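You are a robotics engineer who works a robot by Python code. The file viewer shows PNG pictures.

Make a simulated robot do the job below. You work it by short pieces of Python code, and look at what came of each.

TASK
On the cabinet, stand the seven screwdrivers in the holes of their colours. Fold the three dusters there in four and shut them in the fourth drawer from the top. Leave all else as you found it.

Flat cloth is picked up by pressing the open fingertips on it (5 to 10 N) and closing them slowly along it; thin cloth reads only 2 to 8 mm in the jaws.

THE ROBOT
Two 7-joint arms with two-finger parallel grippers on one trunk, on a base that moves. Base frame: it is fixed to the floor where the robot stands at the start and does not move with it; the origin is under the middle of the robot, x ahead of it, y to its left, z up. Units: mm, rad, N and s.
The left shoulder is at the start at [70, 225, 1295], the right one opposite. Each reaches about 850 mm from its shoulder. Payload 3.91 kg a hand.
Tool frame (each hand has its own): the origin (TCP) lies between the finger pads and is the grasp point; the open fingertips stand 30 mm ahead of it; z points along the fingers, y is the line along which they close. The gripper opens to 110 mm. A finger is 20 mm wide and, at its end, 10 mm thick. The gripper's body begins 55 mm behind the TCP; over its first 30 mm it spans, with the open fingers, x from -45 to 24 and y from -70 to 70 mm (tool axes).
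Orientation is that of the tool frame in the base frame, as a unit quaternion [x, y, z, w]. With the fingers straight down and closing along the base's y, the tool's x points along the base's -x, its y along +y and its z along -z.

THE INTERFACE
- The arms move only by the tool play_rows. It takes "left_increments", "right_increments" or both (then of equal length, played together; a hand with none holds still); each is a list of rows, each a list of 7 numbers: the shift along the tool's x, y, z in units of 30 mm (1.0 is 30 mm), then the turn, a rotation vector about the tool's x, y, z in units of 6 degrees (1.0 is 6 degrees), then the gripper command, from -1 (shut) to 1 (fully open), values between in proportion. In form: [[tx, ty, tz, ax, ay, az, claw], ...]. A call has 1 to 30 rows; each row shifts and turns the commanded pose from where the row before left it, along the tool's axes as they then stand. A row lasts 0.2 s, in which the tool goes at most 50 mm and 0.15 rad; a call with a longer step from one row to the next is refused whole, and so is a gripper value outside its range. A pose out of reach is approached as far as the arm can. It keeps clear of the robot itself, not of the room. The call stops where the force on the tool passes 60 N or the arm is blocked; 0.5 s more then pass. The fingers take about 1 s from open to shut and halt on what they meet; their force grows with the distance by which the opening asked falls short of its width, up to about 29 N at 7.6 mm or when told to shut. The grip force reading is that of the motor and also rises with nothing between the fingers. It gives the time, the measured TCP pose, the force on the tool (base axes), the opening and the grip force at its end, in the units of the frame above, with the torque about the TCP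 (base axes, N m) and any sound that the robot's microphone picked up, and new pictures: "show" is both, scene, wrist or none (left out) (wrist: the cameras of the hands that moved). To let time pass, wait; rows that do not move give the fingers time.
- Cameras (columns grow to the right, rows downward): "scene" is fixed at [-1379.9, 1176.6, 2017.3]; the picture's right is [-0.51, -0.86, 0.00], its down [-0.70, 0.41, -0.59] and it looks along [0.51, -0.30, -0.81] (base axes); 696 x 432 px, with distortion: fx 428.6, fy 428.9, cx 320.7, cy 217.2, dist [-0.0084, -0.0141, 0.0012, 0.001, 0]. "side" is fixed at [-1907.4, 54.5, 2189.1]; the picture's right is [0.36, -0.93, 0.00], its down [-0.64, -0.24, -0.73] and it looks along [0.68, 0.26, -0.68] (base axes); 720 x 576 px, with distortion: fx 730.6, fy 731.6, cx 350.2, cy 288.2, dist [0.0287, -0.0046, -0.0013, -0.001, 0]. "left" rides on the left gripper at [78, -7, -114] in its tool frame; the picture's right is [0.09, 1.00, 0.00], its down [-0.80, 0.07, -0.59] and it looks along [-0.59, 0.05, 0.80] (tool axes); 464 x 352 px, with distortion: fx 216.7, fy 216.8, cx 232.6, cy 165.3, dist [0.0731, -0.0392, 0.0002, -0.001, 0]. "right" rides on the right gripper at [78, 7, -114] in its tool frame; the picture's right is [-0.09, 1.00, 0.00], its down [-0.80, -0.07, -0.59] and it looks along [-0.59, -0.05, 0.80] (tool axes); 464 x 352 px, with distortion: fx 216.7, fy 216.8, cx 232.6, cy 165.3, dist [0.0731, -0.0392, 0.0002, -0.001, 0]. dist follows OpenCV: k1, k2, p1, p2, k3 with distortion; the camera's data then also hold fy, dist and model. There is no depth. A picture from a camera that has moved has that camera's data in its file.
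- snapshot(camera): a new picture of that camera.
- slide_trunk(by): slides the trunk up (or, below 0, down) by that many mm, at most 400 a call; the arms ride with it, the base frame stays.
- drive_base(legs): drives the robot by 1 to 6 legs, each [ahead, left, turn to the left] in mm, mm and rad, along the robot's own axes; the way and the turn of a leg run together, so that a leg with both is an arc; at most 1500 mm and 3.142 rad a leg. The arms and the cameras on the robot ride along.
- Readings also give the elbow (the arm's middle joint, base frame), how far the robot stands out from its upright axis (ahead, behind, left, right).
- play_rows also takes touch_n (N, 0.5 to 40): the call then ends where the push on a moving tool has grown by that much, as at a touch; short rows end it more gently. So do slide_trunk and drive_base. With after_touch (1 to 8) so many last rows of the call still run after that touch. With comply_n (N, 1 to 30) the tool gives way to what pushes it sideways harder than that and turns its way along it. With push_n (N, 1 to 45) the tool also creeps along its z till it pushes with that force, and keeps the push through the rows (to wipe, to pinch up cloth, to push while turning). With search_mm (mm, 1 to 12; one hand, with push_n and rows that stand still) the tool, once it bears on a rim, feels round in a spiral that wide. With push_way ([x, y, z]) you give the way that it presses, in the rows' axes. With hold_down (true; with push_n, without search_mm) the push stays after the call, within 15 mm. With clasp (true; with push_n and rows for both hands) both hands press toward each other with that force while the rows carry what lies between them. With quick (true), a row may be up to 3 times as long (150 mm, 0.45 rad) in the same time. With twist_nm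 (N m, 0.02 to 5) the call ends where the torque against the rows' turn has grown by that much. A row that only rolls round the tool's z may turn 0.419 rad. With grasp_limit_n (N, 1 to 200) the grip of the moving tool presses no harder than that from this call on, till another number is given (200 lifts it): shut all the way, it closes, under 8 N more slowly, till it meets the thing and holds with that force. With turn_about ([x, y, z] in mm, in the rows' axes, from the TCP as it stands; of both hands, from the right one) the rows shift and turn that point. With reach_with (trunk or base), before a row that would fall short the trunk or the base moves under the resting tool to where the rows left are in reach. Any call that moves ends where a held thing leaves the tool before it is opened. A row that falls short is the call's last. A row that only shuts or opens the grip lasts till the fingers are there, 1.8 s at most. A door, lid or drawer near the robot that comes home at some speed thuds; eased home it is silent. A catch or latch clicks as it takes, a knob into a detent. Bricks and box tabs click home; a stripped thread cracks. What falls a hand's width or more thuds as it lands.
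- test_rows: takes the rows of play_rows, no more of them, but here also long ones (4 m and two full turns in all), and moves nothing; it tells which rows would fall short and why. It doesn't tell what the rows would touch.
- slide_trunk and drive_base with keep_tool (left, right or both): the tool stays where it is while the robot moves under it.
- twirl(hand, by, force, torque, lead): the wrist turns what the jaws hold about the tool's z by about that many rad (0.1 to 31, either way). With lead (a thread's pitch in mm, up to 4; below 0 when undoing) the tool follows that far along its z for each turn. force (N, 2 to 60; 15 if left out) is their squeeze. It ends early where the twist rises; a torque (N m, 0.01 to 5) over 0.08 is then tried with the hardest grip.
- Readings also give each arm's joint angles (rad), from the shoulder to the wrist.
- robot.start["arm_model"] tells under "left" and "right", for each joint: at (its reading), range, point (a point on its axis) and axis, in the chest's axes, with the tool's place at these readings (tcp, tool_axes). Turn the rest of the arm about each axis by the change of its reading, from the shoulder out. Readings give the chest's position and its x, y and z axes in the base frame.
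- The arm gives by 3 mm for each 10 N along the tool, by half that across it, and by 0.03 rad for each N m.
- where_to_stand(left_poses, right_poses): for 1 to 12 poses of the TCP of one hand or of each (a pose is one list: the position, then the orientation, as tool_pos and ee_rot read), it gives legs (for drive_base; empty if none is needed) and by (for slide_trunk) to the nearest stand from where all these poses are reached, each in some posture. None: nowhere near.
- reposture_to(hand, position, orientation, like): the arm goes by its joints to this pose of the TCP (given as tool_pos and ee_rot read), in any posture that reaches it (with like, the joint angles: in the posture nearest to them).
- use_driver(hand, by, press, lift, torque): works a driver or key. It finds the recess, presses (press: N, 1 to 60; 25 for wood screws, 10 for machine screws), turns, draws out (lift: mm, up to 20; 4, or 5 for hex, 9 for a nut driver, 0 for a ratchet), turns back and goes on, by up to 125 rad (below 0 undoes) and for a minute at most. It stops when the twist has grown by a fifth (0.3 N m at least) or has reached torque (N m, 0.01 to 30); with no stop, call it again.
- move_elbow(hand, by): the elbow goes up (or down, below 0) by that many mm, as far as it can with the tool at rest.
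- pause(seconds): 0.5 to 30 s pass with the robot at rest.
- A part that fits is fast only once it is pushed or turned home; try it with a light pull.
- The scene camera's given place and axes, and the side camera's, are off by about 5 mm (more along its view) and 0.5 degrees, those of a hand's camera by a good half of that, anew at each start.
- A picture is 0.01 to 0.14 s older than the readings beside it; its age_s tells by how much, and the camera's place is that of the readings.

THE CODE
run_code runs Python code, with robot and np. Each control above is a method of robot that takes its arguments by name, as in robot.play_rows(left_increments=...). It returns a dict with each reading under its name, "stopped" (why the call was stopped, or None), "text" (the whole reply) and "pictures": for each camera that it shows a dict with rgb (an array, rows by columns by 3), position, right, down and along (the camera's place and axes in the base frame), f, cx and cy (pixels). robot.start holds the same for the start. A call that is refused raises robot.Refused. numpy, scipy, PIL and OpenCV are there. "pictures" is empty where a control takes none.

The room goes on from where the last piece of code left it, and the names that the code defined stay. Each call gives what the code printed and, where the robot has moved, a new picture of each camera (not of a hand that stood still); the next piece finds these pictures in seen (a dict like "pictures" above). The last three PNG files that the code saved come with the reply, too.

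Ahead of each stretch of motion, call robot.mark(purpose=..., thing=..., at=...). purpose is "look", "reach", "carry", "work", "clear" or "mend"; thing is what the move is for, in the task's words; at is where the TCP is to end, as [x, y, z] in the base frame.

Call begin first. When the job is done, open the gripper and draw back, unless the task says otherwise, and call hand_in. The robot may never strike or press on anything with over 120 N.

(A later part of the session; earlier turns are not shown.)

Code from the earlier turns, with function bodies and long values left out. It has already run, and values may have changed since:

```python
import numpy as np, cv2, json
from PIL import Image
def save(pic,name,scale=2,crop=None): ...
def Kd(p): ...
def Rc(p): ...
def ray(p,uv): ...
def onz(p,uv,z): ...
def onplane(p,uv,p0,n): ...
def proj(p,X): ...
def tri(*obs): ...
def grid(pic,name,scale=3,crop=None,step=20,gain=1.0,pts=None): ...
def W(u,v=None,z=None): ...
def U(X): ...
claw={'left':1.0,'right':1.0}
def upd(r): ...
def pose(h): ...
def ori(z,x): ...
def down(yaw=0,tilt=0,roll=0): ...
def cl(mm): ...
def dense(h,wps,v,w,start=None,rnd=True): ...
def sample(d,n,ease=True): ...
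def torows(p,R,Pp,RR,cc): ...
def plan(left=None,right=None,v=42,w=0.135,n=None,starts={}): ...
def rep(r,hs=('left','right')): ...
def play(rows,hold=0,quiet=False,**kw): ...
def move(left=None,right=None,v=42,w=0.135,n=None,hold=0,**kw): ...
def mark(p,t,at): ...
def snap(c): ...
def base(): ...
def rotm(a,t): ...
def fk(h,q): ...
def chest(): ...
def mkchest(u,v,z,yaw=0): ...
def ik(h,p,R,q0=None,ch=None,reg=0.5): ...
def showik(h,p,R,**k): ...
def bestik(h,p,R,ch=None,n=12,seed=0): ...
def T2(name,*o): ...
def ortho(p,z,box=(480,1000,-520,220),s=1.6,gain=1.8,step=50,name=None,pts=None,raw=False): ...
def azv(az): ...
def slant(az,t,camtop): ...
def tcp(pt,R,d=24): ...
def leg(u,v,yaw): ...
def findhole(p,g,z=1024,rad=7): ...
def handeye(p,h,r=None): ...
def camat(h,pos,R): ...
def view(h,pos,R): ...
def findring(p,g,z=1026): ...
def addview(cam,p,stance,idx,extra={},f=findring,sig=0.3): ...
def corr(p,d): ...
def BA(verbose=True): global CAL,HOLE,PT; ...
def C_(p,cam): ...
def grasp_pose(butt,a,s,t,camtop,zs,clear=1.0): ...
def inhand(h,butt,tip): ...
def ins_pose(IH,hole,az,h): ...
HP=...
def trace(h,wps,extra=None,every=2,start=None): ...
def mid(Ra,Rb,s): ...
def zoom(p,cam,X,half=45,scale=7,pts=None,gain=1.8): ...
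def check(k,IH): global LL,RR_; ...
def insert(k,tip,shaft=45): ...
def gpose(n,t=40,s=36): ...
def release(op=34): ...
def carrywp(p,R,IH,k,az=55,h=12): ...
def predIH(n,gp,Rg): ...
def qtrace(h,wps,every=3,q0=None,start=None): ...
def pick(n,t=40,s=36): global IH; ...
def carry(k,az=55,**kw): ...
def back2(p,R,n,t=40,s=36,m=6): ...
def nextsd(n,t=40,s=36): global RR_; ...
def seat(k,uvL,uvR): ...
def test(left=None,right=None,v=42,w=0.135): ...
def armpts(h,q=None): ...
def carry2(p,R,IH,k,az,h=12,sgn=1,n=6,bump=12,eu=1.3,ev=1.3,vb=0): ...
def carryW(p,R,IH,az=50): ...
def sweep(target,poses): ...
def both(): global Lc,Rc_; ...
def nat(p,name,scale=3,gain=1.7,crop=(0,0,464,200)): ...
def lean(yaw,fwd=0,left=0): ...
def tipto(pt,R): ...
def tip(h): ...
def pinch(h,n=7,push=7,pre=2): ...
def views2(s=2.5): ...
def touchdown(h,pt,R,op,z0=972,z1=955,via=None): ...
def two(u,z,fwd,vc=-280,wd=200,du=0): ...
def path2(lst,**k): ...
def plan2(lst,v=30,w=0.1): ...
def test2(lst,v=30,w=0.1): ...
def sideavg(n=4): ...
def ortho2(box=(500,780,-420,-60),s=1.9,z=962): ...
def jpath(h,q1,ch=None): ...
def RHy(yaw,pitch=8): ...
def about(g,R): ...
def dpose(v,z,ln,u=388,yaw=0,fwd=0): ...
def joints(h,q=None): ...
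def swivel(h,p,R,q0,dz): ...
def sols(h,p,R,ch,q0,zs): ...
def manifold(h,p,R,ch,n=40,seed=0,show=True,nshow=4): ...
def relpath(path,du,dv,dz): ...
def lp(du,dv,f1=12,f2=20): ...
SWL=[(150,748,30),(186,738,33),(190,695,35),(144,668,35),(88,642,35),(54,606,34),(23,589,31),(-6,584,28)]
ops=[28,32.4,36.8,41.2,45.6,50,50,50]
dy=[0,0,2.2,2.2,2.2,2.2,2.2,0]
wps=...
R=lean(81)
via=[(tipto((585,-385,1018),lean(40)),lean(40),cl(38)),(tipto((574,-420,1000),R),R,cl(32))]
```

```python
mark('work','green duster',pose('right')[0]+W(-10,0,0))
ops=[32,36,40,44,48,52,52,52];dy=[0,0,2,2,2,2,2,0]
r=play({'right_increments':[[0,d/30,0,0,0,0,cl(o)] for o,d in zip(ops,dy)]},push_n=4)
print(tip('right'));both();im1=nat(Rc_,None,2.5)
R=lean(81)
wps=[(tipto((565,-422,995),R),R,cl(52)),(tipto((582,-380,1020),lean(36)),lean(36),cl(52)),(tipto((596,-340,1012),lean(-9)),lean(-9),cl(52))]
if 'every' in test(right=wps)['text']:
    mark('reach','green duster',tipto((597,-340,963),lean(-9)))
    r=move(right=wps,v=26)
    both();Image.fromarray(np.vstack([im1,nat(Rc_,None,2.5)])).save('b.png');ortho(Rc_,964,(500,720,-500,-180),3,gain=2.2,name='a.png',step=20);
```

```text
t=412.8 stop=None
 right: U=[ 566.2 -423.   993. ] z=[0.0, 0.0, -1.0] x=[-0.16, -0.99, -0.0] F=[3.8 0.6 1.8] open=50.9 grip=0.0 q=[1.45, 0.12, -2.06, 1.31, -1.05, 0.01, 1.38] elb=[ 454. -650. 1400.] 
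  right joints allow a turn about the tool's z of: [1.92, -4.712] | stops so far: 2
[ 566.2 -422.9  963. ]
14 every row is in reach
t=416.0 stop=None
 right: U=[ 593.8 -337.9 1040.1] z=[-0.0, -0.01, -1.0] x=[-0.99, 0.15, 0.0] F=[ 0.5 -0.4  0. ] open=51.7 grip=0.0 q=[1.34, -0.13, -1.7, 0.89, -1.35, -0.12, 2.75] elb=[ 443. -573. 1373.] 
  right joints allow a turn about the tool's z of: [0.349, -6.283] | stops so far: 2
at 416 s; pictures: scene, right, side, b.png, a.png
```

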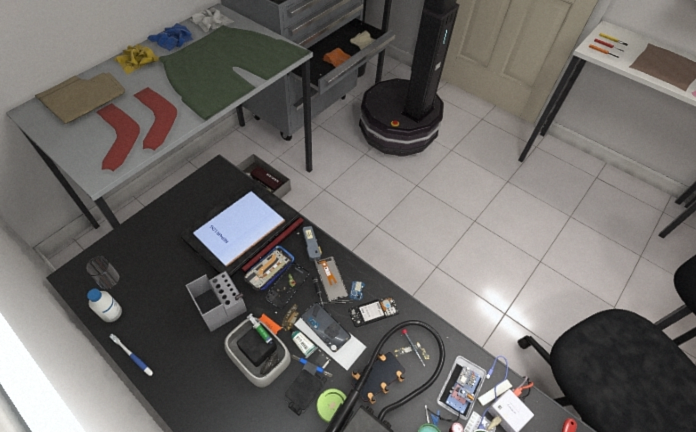

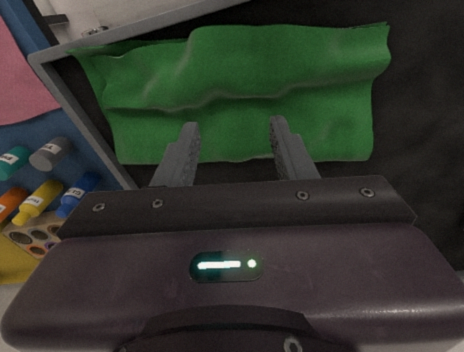

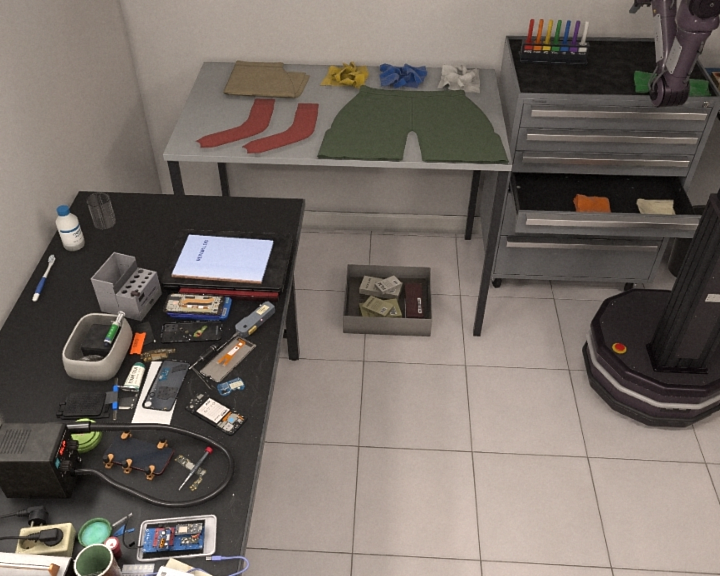

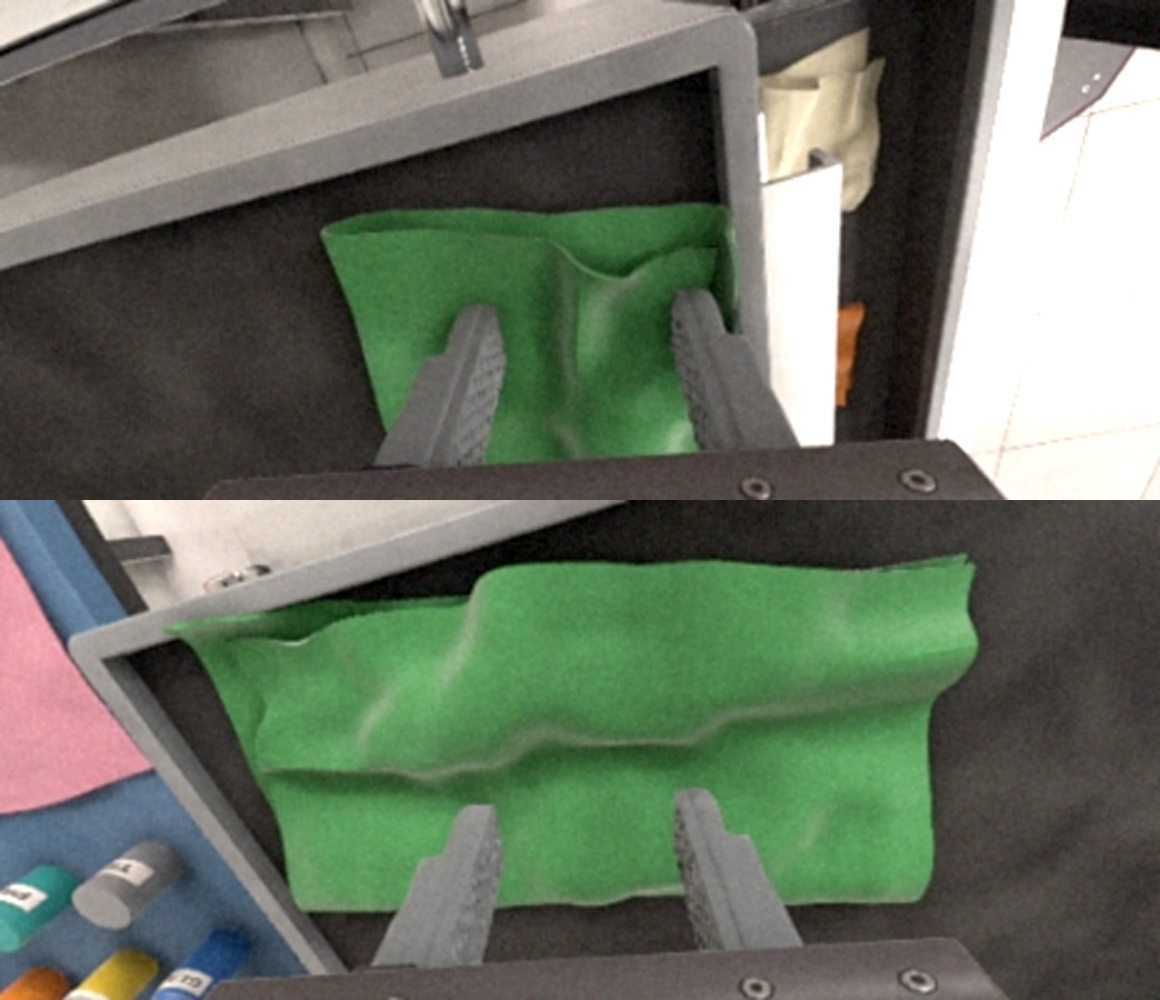

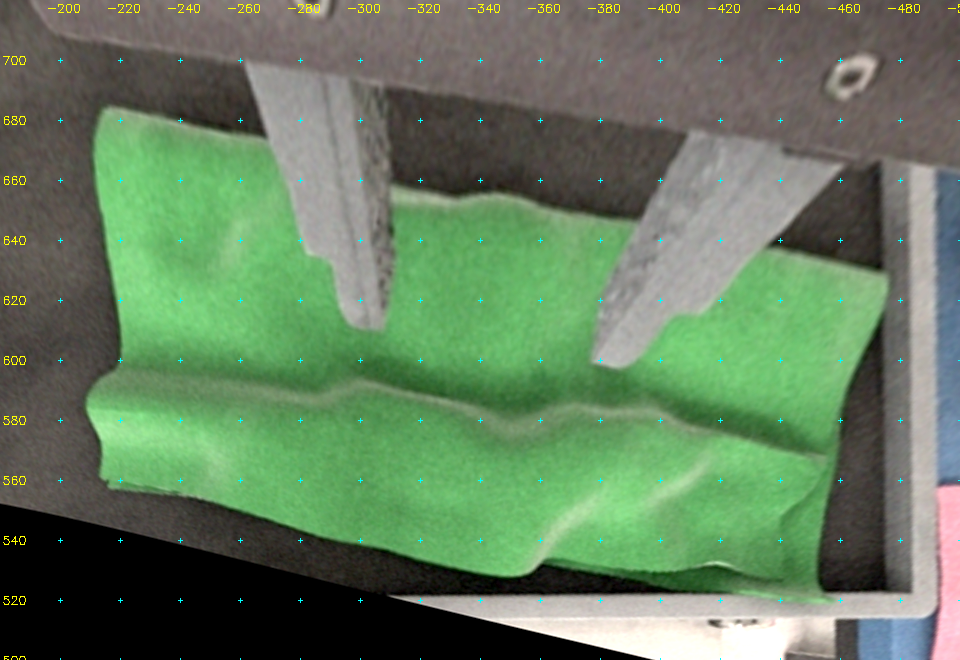

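```python
R=lean(-10)
r=touchdown('right',(600,-339),R,52,z0=974,z1=956)
mark('work','green duster',pose('right')[0])
r=pinch('right',n=9,push=9)
both();im1=nat(Rc_,None,2.5)
r=play({'right_increments':[[0,0,0,0,0,0,-1],[0,0,-0.08,0,0,0,-1]]},quiet=True);print(r['right_opening'],r['right_grip_force'])
both();Image.fromarray(np.vstack([im1,nat(Rc_,None,2.5)])).save('b.png')
```

```text
touch [ 600.5 -339.   962.2] True [-1.0, 1.1, 3.0]
t=426.7 stop=None
 right: U=[ 600.3 -338.3  991.8] z=[-0.0, 0.0, -1.0] x=[-0.98, 0.18, 0.0] F=[-0.5 -0.   8.7] open=5.3 grip=2.9 q=[1.25, -0.2, -1.75, 0.7, -1.25, -0.12, 2.66] elb=[ 431. -554. 1348.] 
  right joints allow a turn about the tool's z of: [1.047, -6.283] | stops so far: 2
[ 600.3 -338.2  961.8]
3.4 29.4
at 428 s; pictures: scene, right, side, b.png
```

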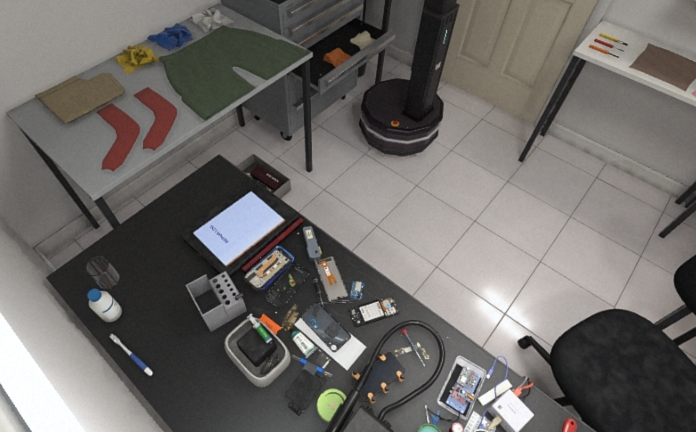

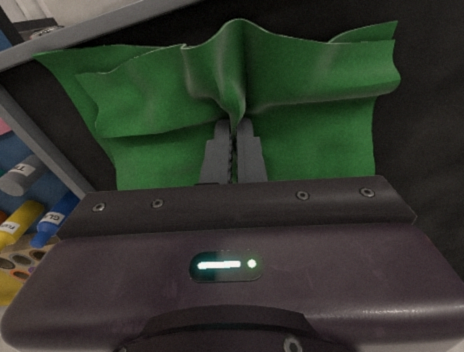

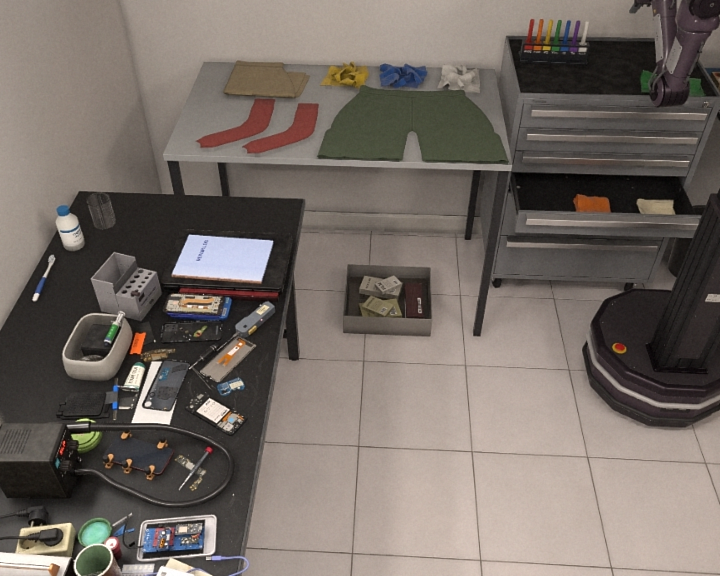

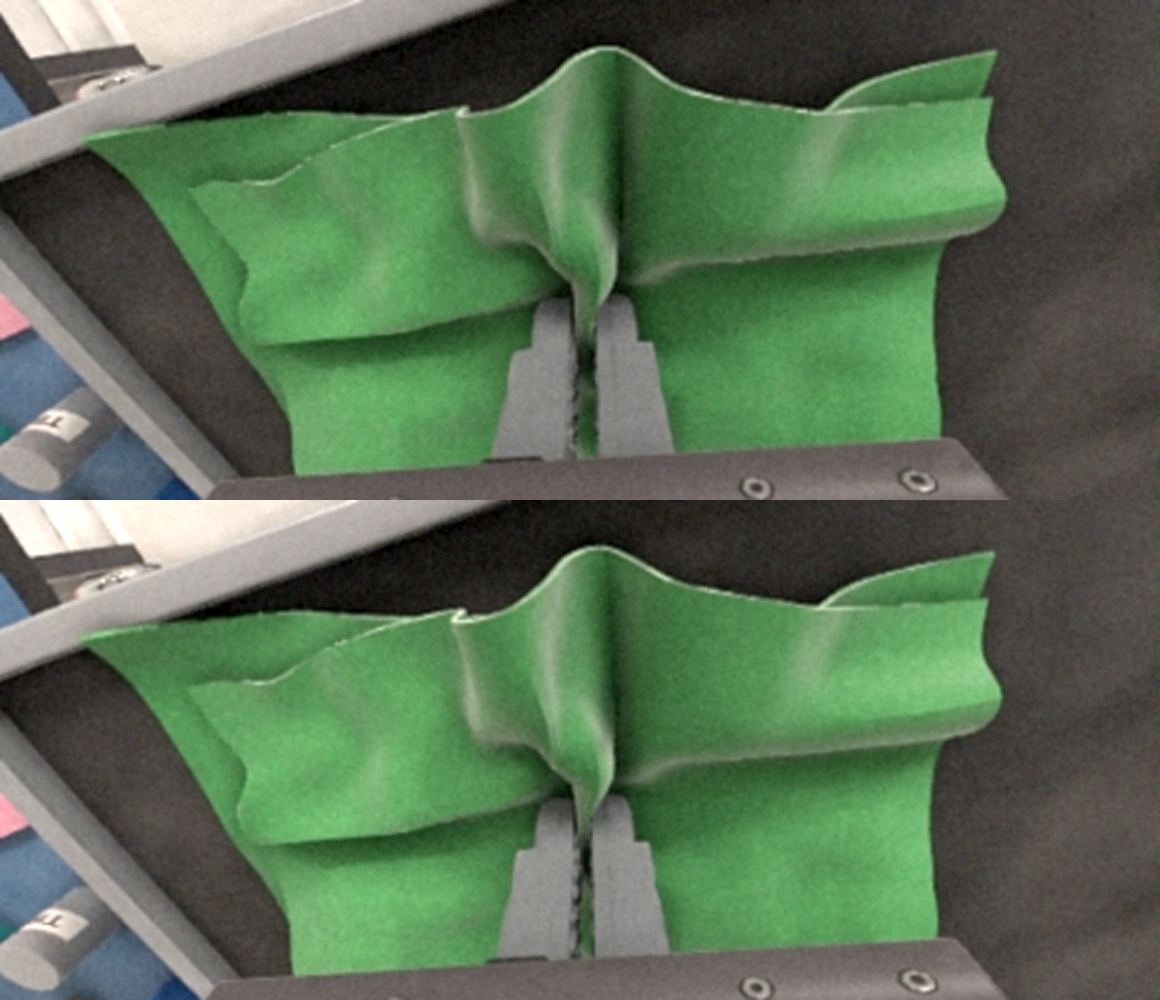

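```python
mark('work','green duster',tipto((596,-339,1090),lean(-2)))
r=move(right=[(tipto((600,-339,990),lean(-10)),lean(-10),-1,8),(tipto((596,-339,1090),lean(-2)),lean(-2),-1,18)],hold=1)
views2()
```

```text
t=430.6 stop=None
 right: U=[ 596.4 -339.7 1118.4] z=[0.0, -0.0, -1.0] x=[-1.0, 0.04, -0.0] F=[-0.4  1.1 -0.2] open=3.4 grip=28.8 q=[1.54, -0.09, -1.76, 1.07, -1.4, 0.06, 2.77] elb=[ 454. -587. 1433.] 
  right joints allow a turn about the tool's z of: [0.175, -4.189] | stops so far: 2
at 431 s; pictures: scene, right, side, b.png
```

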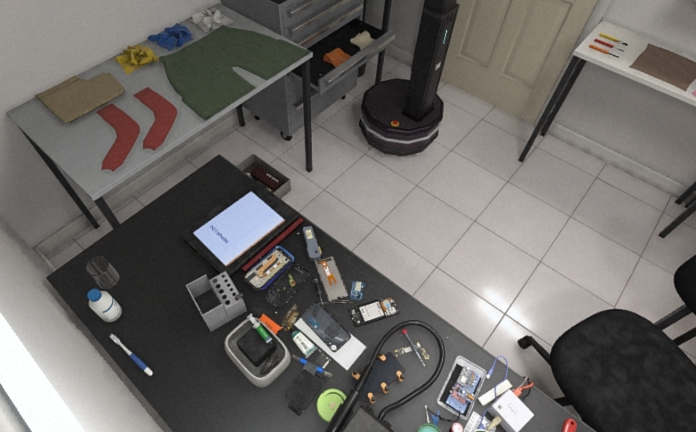

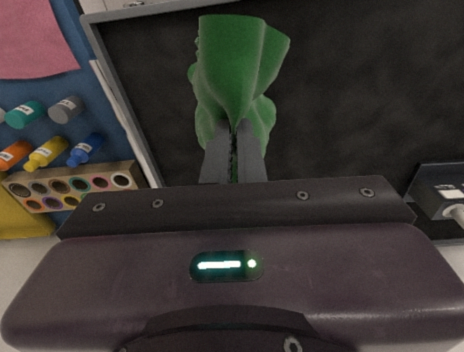

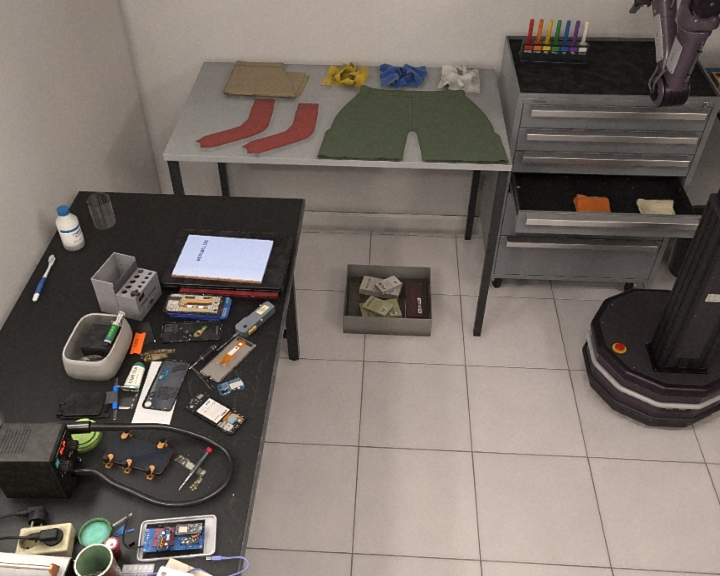

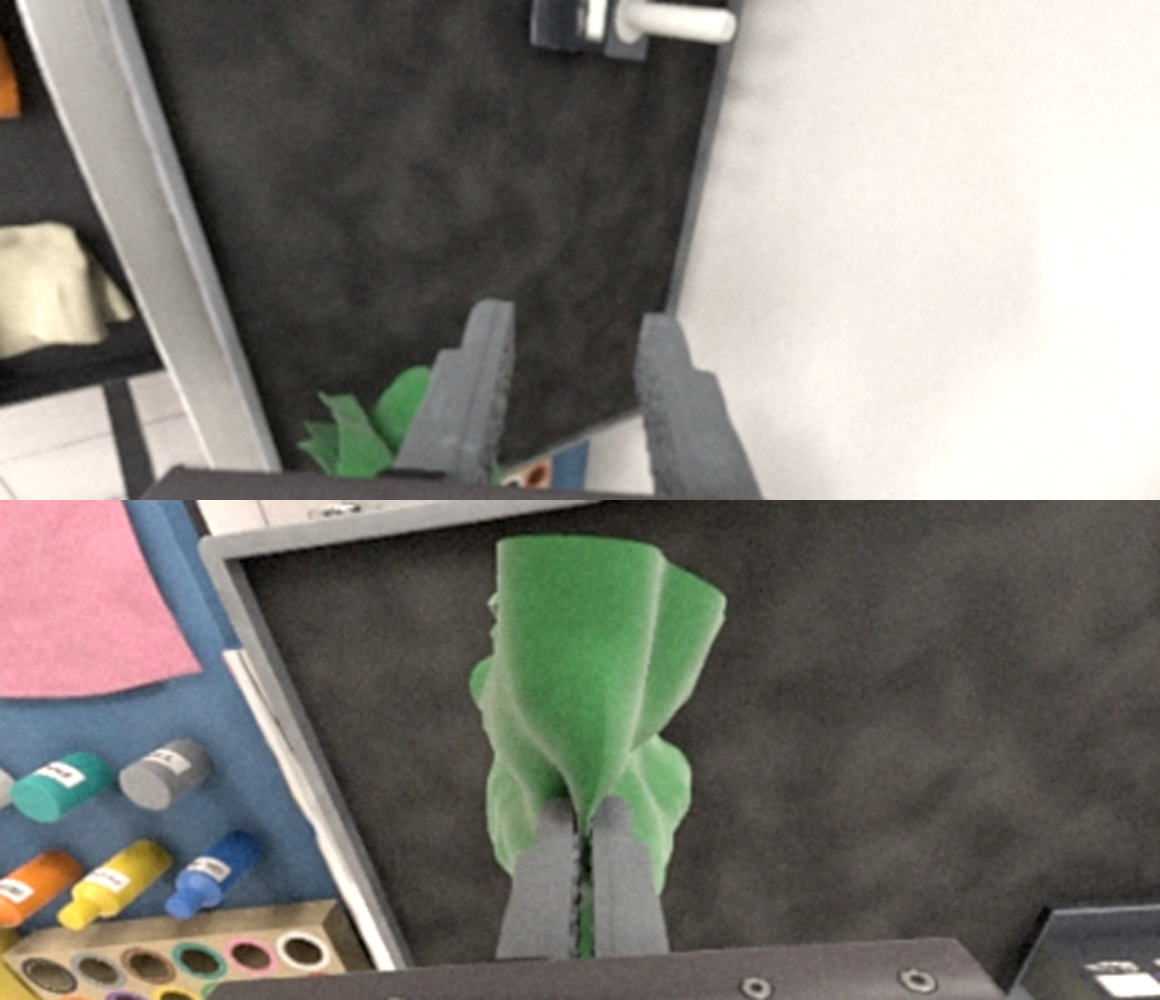

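```python
mark('carry','green duster',tipto((388,60,1090),lean(0)))
r=upd(robot.drive_base(legs=[leg(-125,-4,0)]));rep(r);print(base())
for h in('left','right'):
    p,R=pose(h);X=U(R.apply(HP)+p);print(h,X.max(0),X.min(0));print(joints(h)[0][3:].round())
views2()
```

```text
t=433.6 stop=None
 left: U=[ 347.7  263.4 1273.6] z=[0.62, 0.0, -0.79] x=[-0.0, 1.0, 0.0] F=[ 0.4  2.5 -1.2] open=35.7 grip=0.0 q=[0.11, -0.03, 0.14, 2.4, 0.18, -1.85, -1.88] elb=[   1.  207. 1149.]
 right: U=[ 388.1   53.2 1117.4] z=[0.0, 0.0, -1.0] x=[-1.0, 0.04, 0.0] F=[-1.5  1.7  1. ] open=3.4 grip=29.0 q=[1.54, -0.08, -1.75, 1.07, -1.4, 0.06, 2.77] elb=[ 246. -192. 1433.] 
  stops so far: 2
(array([-125. ,  -12.4]), np.float64(0.18873385392469452))
left [ 382.   363.3 1451.1] [ 195.1  217.9 1237.6]
[[   4.  205. 1149.]
 [ 187.  241. 1365.]
 [ 229.  263. 1424.]
 [ 263.  263. 1381.]]
right [ 435.6  124.  1307.4] [ 287.4  -18.4 1087.4]
[[ 251. -194. 1431.]
 [ 382.   55. 1383.]
 [ 386.   53. 1309.]
 [ 386.   53. 1254.]]
at 434 s; pictures: scene, right, left, side, b.png
```

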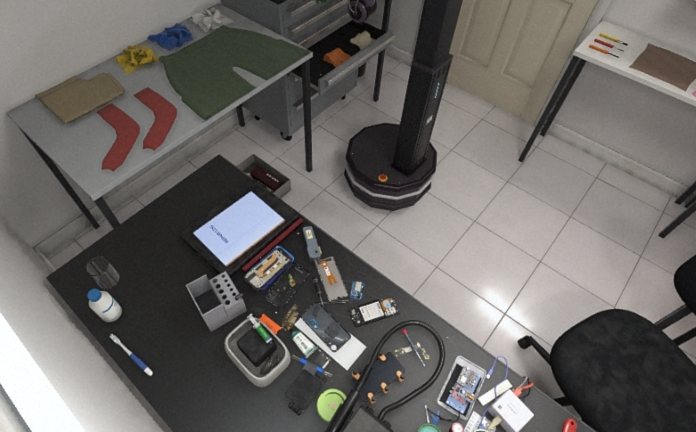

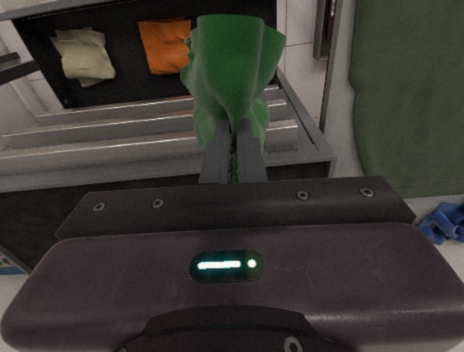

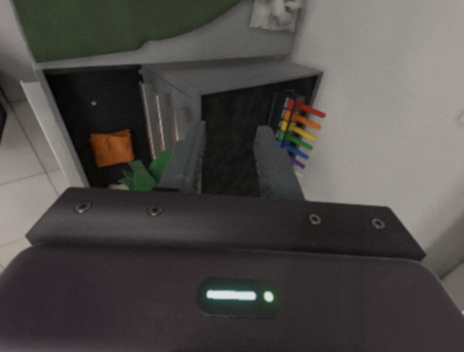

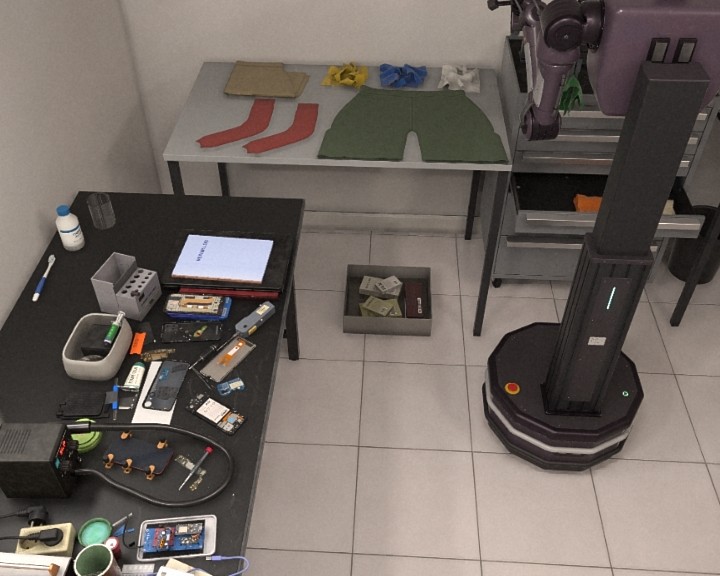

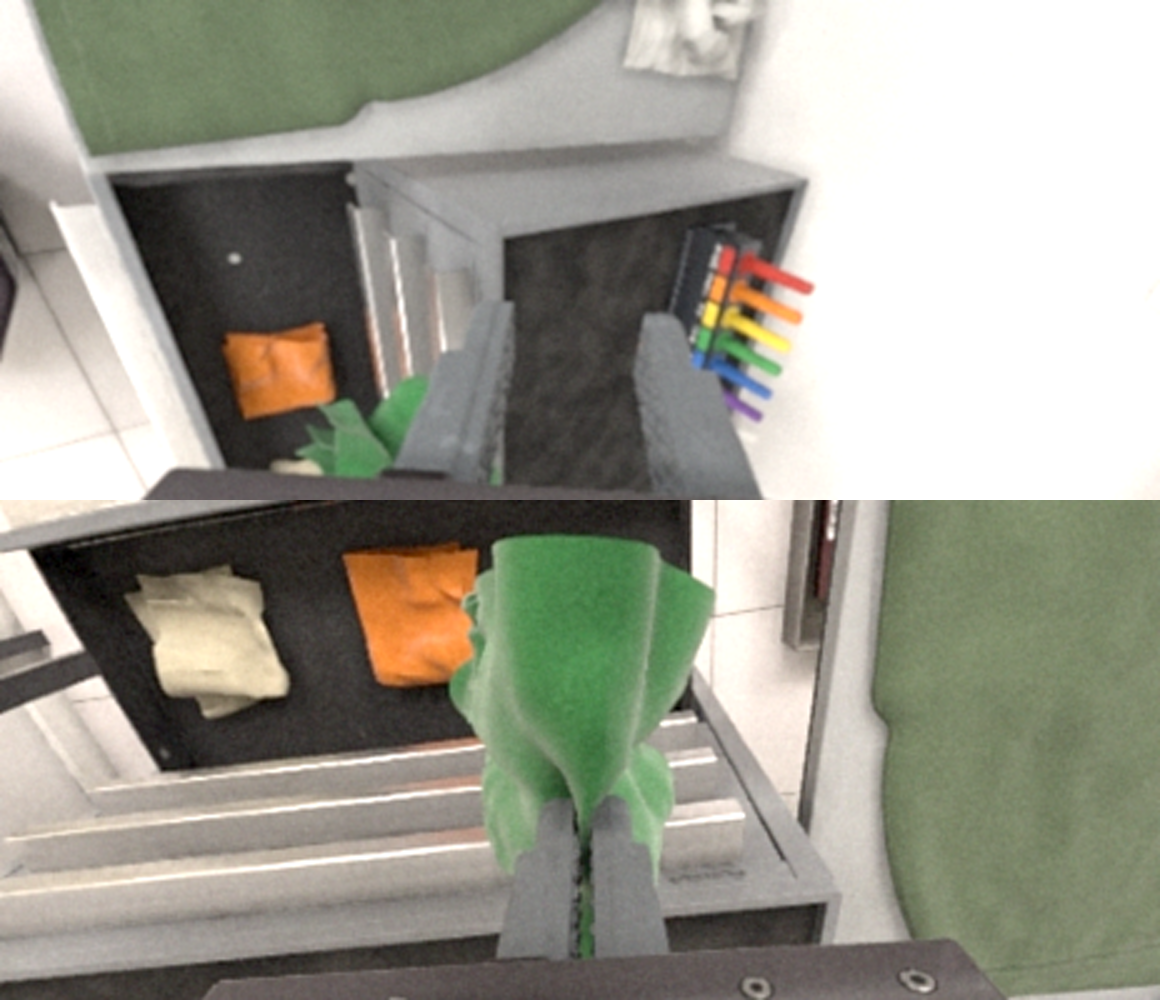

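```python
mark('carry','green duster',dpose(150,750,30)[0])
r=upd(robot.slide_trunk(by=-325));rep(r)
r=test(right=[dpose(*a)+(-1,) for a in SWL],v=25)
if 'every' in r['text']:
    r=move(right=[dpose(100,758,15)+(-1,),dpose(150,750,30)+(-1,)],v=26)
    print(joints('right')[0][3:].round())
    views2();ortho(Rc_,568,(260,520,-100,320),2.2,name='a.png');
```

```text
t=438.0 stop=None
 left: U=[346.2 266.1 949.8] z=[0.62, 0.0, -0.79] x=[-0.0, 1.0, -0.0] F=[ 1.2  1.5 -0.3] open=35.7 grip=0.1 q=[0.12, -0.03, 0.14, 2.4, 0.17, -1.85, -1.87] elb=[  2. 206. 825.]
 right: U=[386.9  55.5 793.5] z=[0.0, -0.0, -1.0] x=[-1.0, 0.03, -0.0] F=[-0.3  0.6  1.9] open=3.4 grip=29.5 q=[1.54, -0.08, -1.75, 1.07, -1.4, 0.06, 2.77] elb=[ 246. -191. 1108.] 
  stops so far: 2
18 every row is in reach
t=439.5 stop=None
 right: U=[388.1 135.2 775.1] z=[0.0, 0.5, -0.87] x=[-1.0, 0.0, -0.0] F=[ 1.7 -0.8  0.4] open=3.4 grip=29.1 q=[1.35, 0.09, -1.63, 1.2, -0.95, 0.06, 2.65] elb=[ 242. -244. 1053.] 
  right joints allow a turn about the tool's z of: [1.047, -6.283] | stops so far: 2
[[ 244. -243. 1052.]
 [ 381.    4. 1007.]
 [ 386.   40.  941.]
 [ 386.   67.  893.]]
at 439 s; pictures: scene, right, left, side, b.png, a.png
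```

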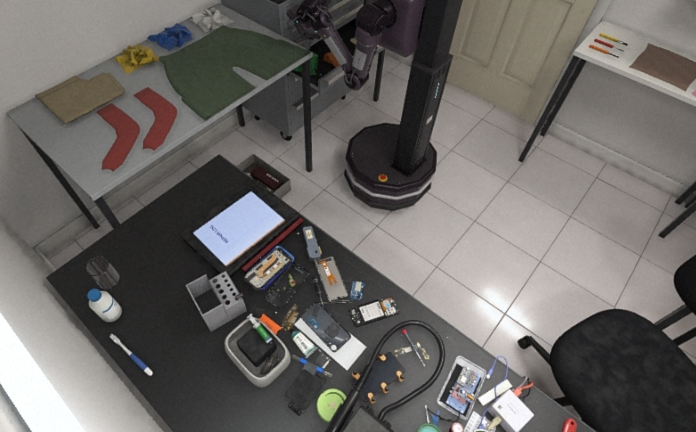

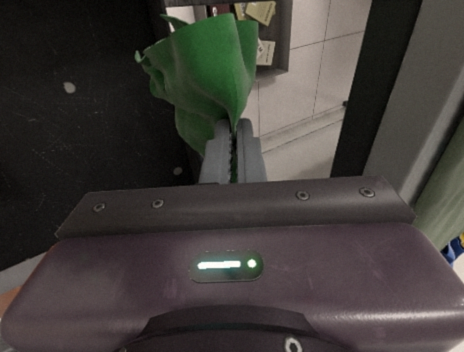

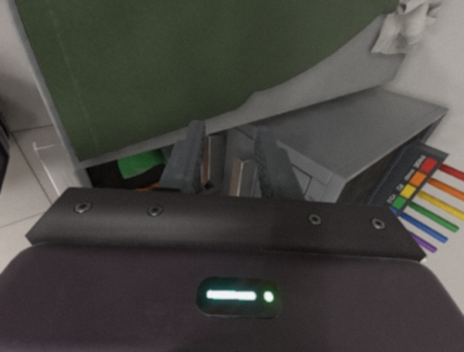

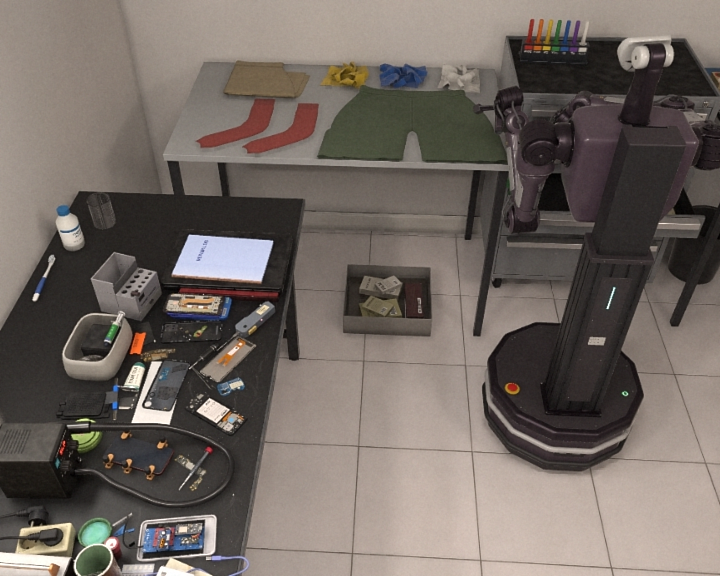

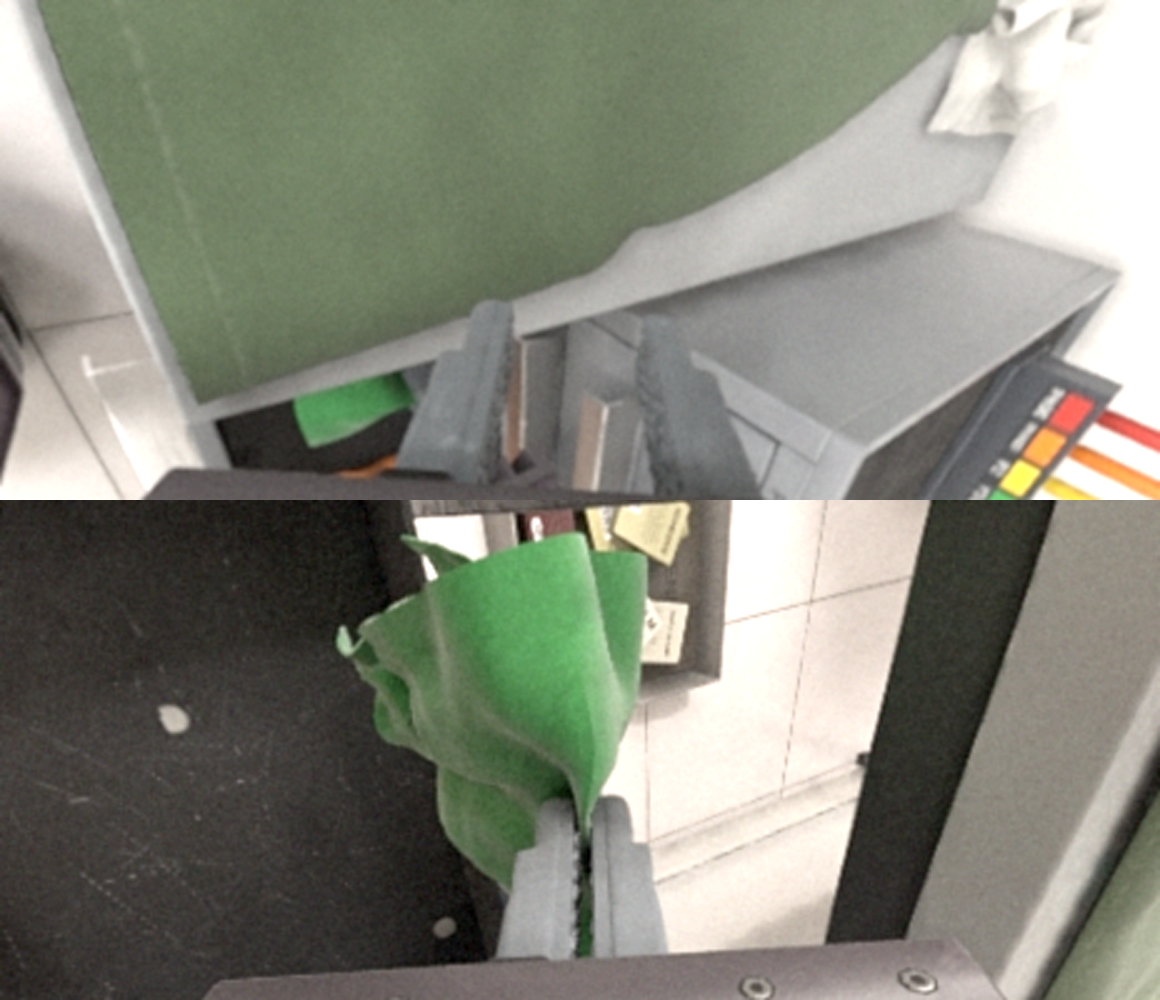

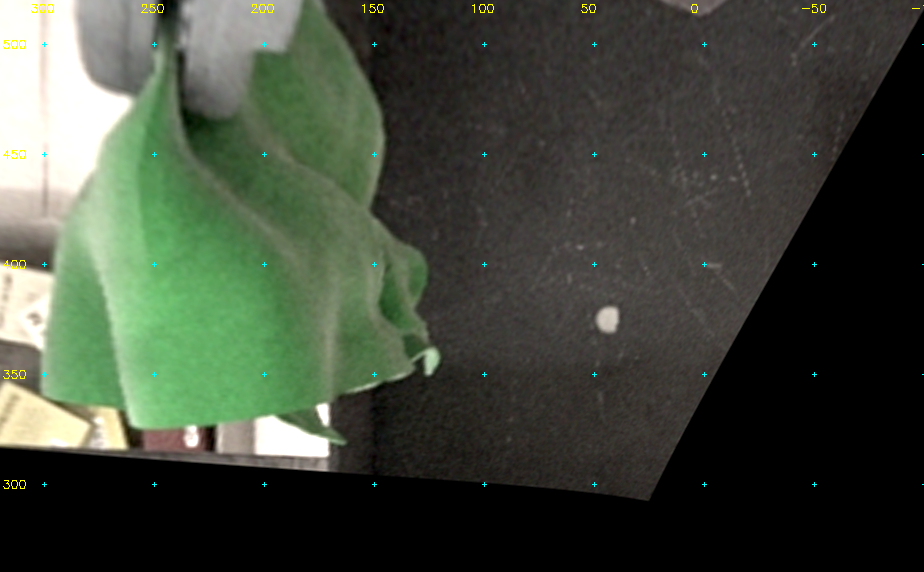

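```python
P1=[(196,742,33),(199,697,35),(148,668,35),(96,642,35)]
r=test(right=[dpose(*a)+(-1,) for a in P1],v=18)
if 'every' in r['text']:
    mark('carry','green duster',dpose(4,585,30)[0])
    r=move(right=[dpose(*a)+(-1,) for a in P1],v=16)
    print(joints('right')[0][3:].round())
    views2()
```

```text
13 every row is in reach
t=444.3 stop=None
 right: U=[388.   79.1 666.9] z=[-0.0, 0.57, -0.82] x=[-1.0, -0.0, 0.0] F=[0.4 2.2 0.2] open=3.4 grip=28.5 q=[1.16, 0.22, -1.72, 1.13, -0.71, 0.13, 2.43] elb=[ 221. -281.  998.] 
  right joints allow a turn about the tool's z of: [1.571, -6.109] | stops so far: 2
[[ 222. -280.  997.]
 [ 380.  -68.  888.]
 [ 387.  -31.  824.]
 [ 387.    1.  779.]]
at 444 s; pictures: scene, right, side, b.png
```

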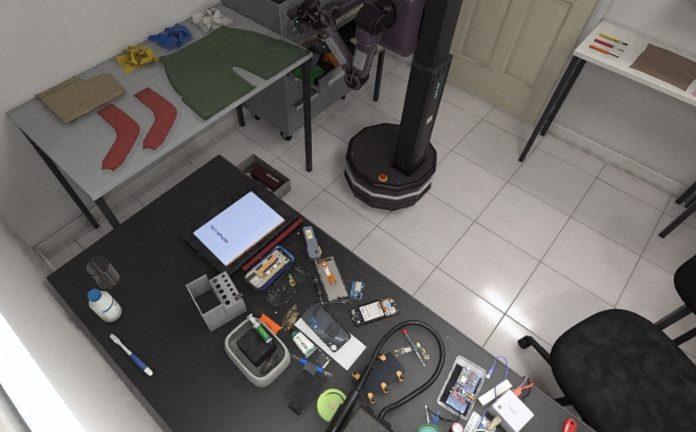

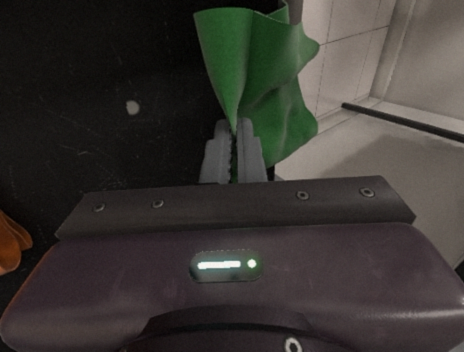

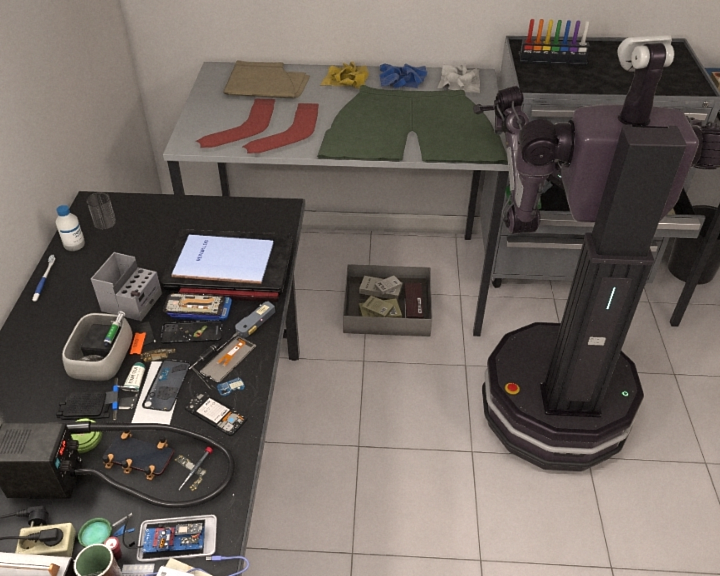

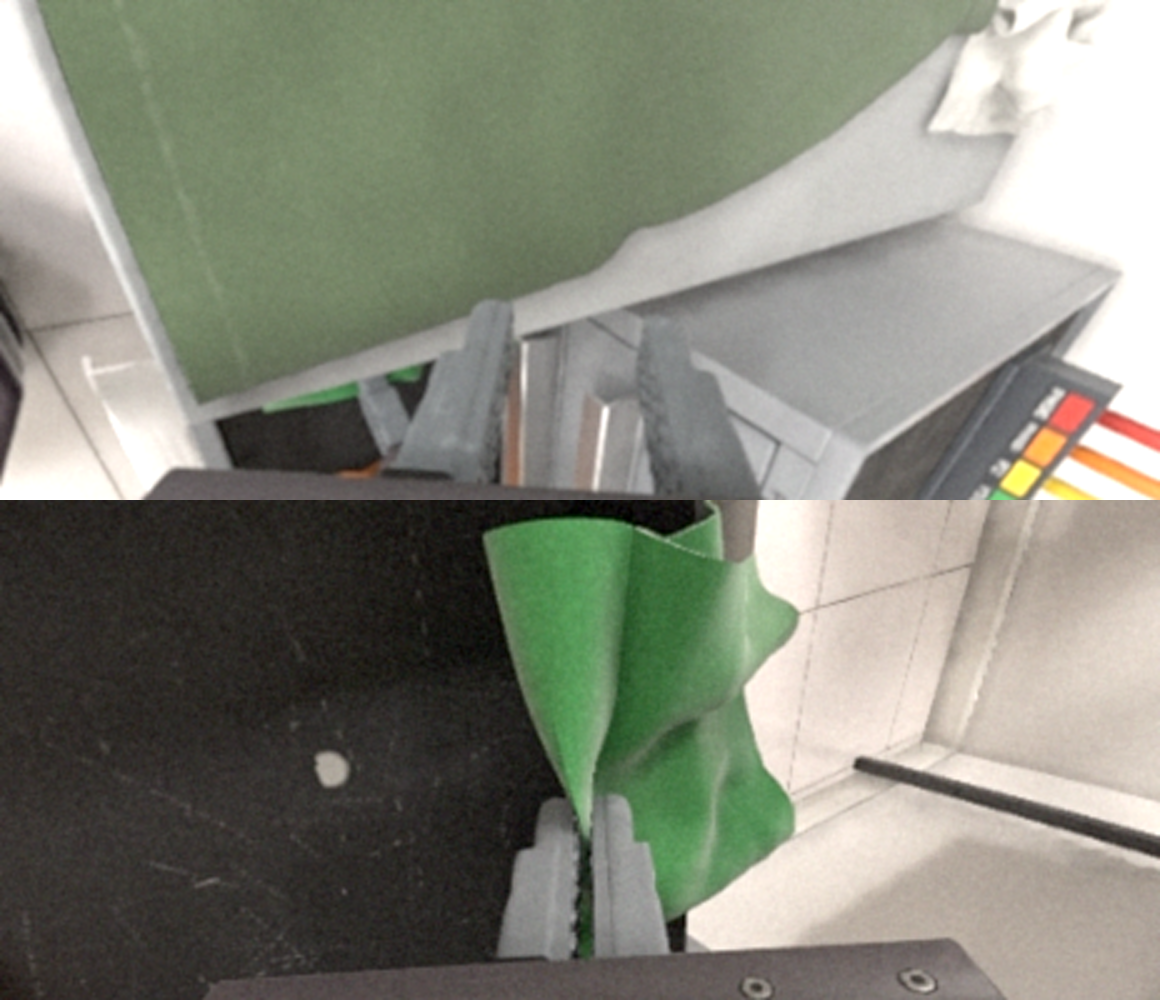

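```python
P1=[(60,606,35,392),(30,589,33,395),(4,584,30,396)]
r=test(right=[dpose(*a)+(-1,) for a in P1],v=14)
if 'every' in r['text']:
    r=move(right=[dpose(*a)+(-1,) for a in P1],v=14)
    print(joints('right')[0][3:].round(),tip('right'))
    both();Image.fromarray(nat(Rc_,None,2.5,gain=2.2)).save('b.png');ortho(Rc_,572,(260,520,-120,220),2.2,name='a.png',gain=2.4);
```

```text
9 every row is in reach
t=446.5 stop=None
 right: U=[396.2 -11.4 610.2] z=[-0.0, 0.5, -0.87] x=[-1.0, 0.0, 0.0] F=[0.2 1.7 0.2] open=3.4 grip=29.0 q=[1.14, 0.31, -1.83, 1.07, -0.67, 0.2, 2.35] elb=[ 212. -309.  993.] 
  right joints allow a turn about the tool's z of: [1.92, -5.934] | stops so far: 2
[[ 214. -309.  992.]
 [ 385. -134.  845.]
 [ 395. -106.  776.]
 [ 395.  -79.  729.]] [396.1   3.5 584.2]
at 447 s; pictures: scene, right, side, b.png, a.png
```

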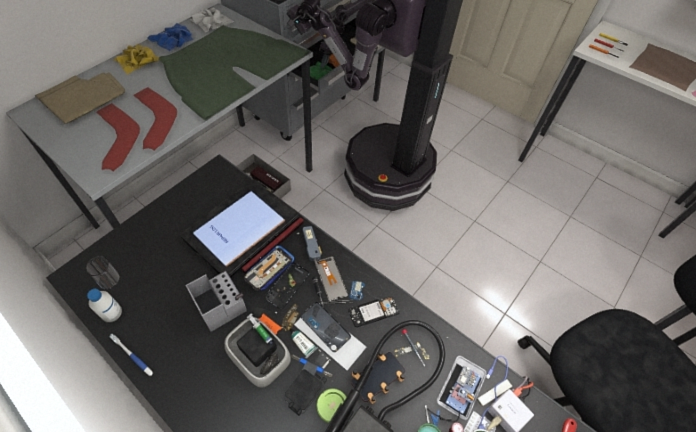

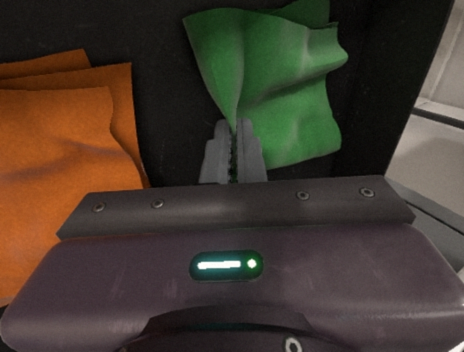

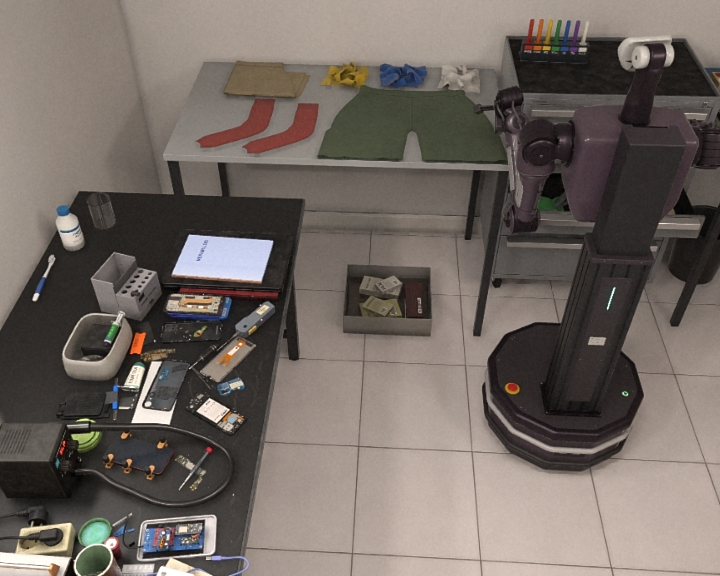

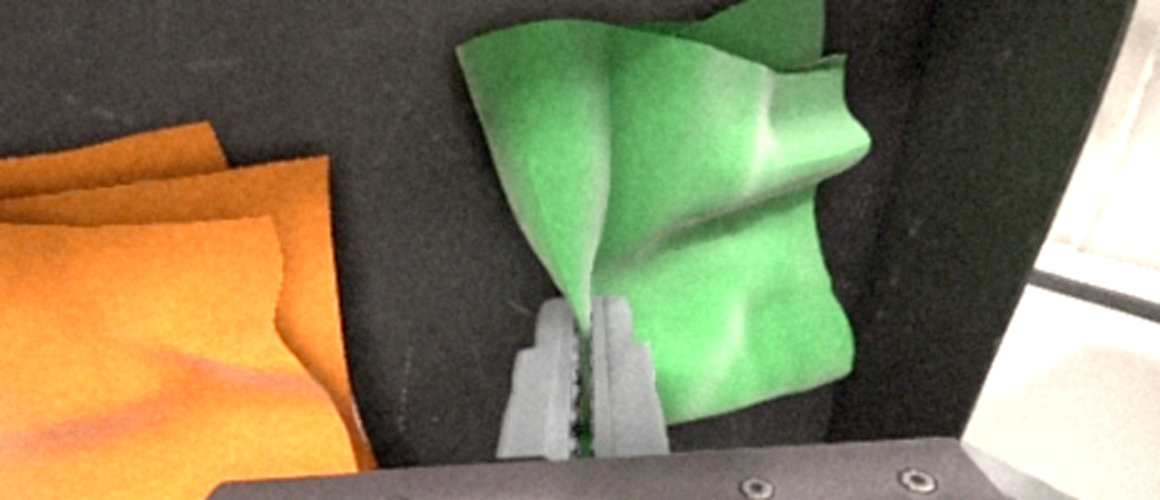

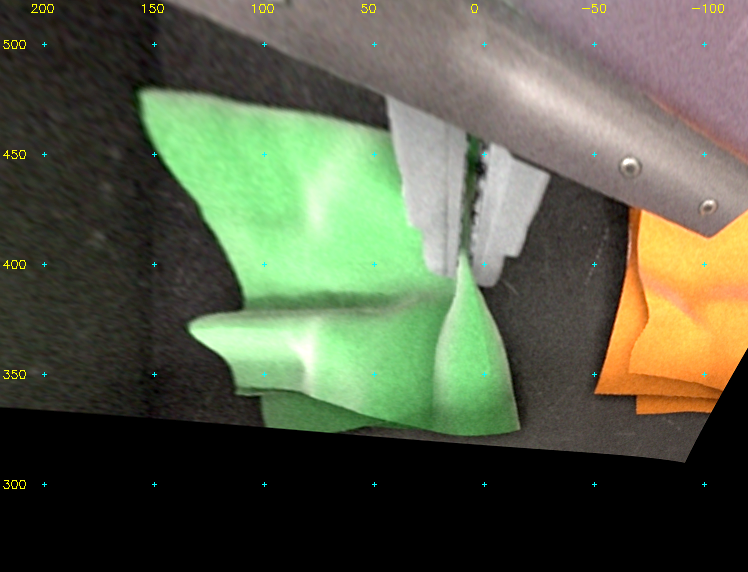

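```python
p,R=pose('right')
wps=[(p+R.apply([0,0,-36]),R,cl(18),8),dpose(10,690,16,392)+(cl(30),20)]
r=test(right=wps,v=20)
if 'every' in r['text']:
    mark('clear','green duster',wps[-1][0])
    r=play({'right_increments':[[0,0,0,0,0,0,cl(18)]]*2},quiet=True)
    r=move(right=wps,v=20)
    print(joints('right')[0][3:].round(),tip('right'))
    both();Image.fromarray(nat(Rc_,None,2.5,gain=2.0)).save('b.png');ortho(Rc_,575,(260,520,-220,220),2.2,name='a.png',gain=2.0);
```

```text
10 every row is in reach
t=454.6 stop=None
 right: U=[392.5   1.  718.3] z=[-0.0, 0.28, -0.96] x=[-1.0, 0.0, 0.0] F=[ 0.4  0.8 -2.5] open=28.5 grip=0.0 q=[1.38, 0.28, -1.78, 1.3, -1.03, 0.03, 2.59] elb=[ 237. -299. 1061.] 
  right joints allow a turn about the tool's z of: [0.698, -6.109] | stops so far: 2
[[ 239. -300. 1060.]
 [ 388.  -71.  975.]
 [ 390.  -52.  902.]
 [ 391.  -36.  849.]] [392.5   9.3 689.5]
at 455 s; pictures: scene, right, side, b.png, a.png
```

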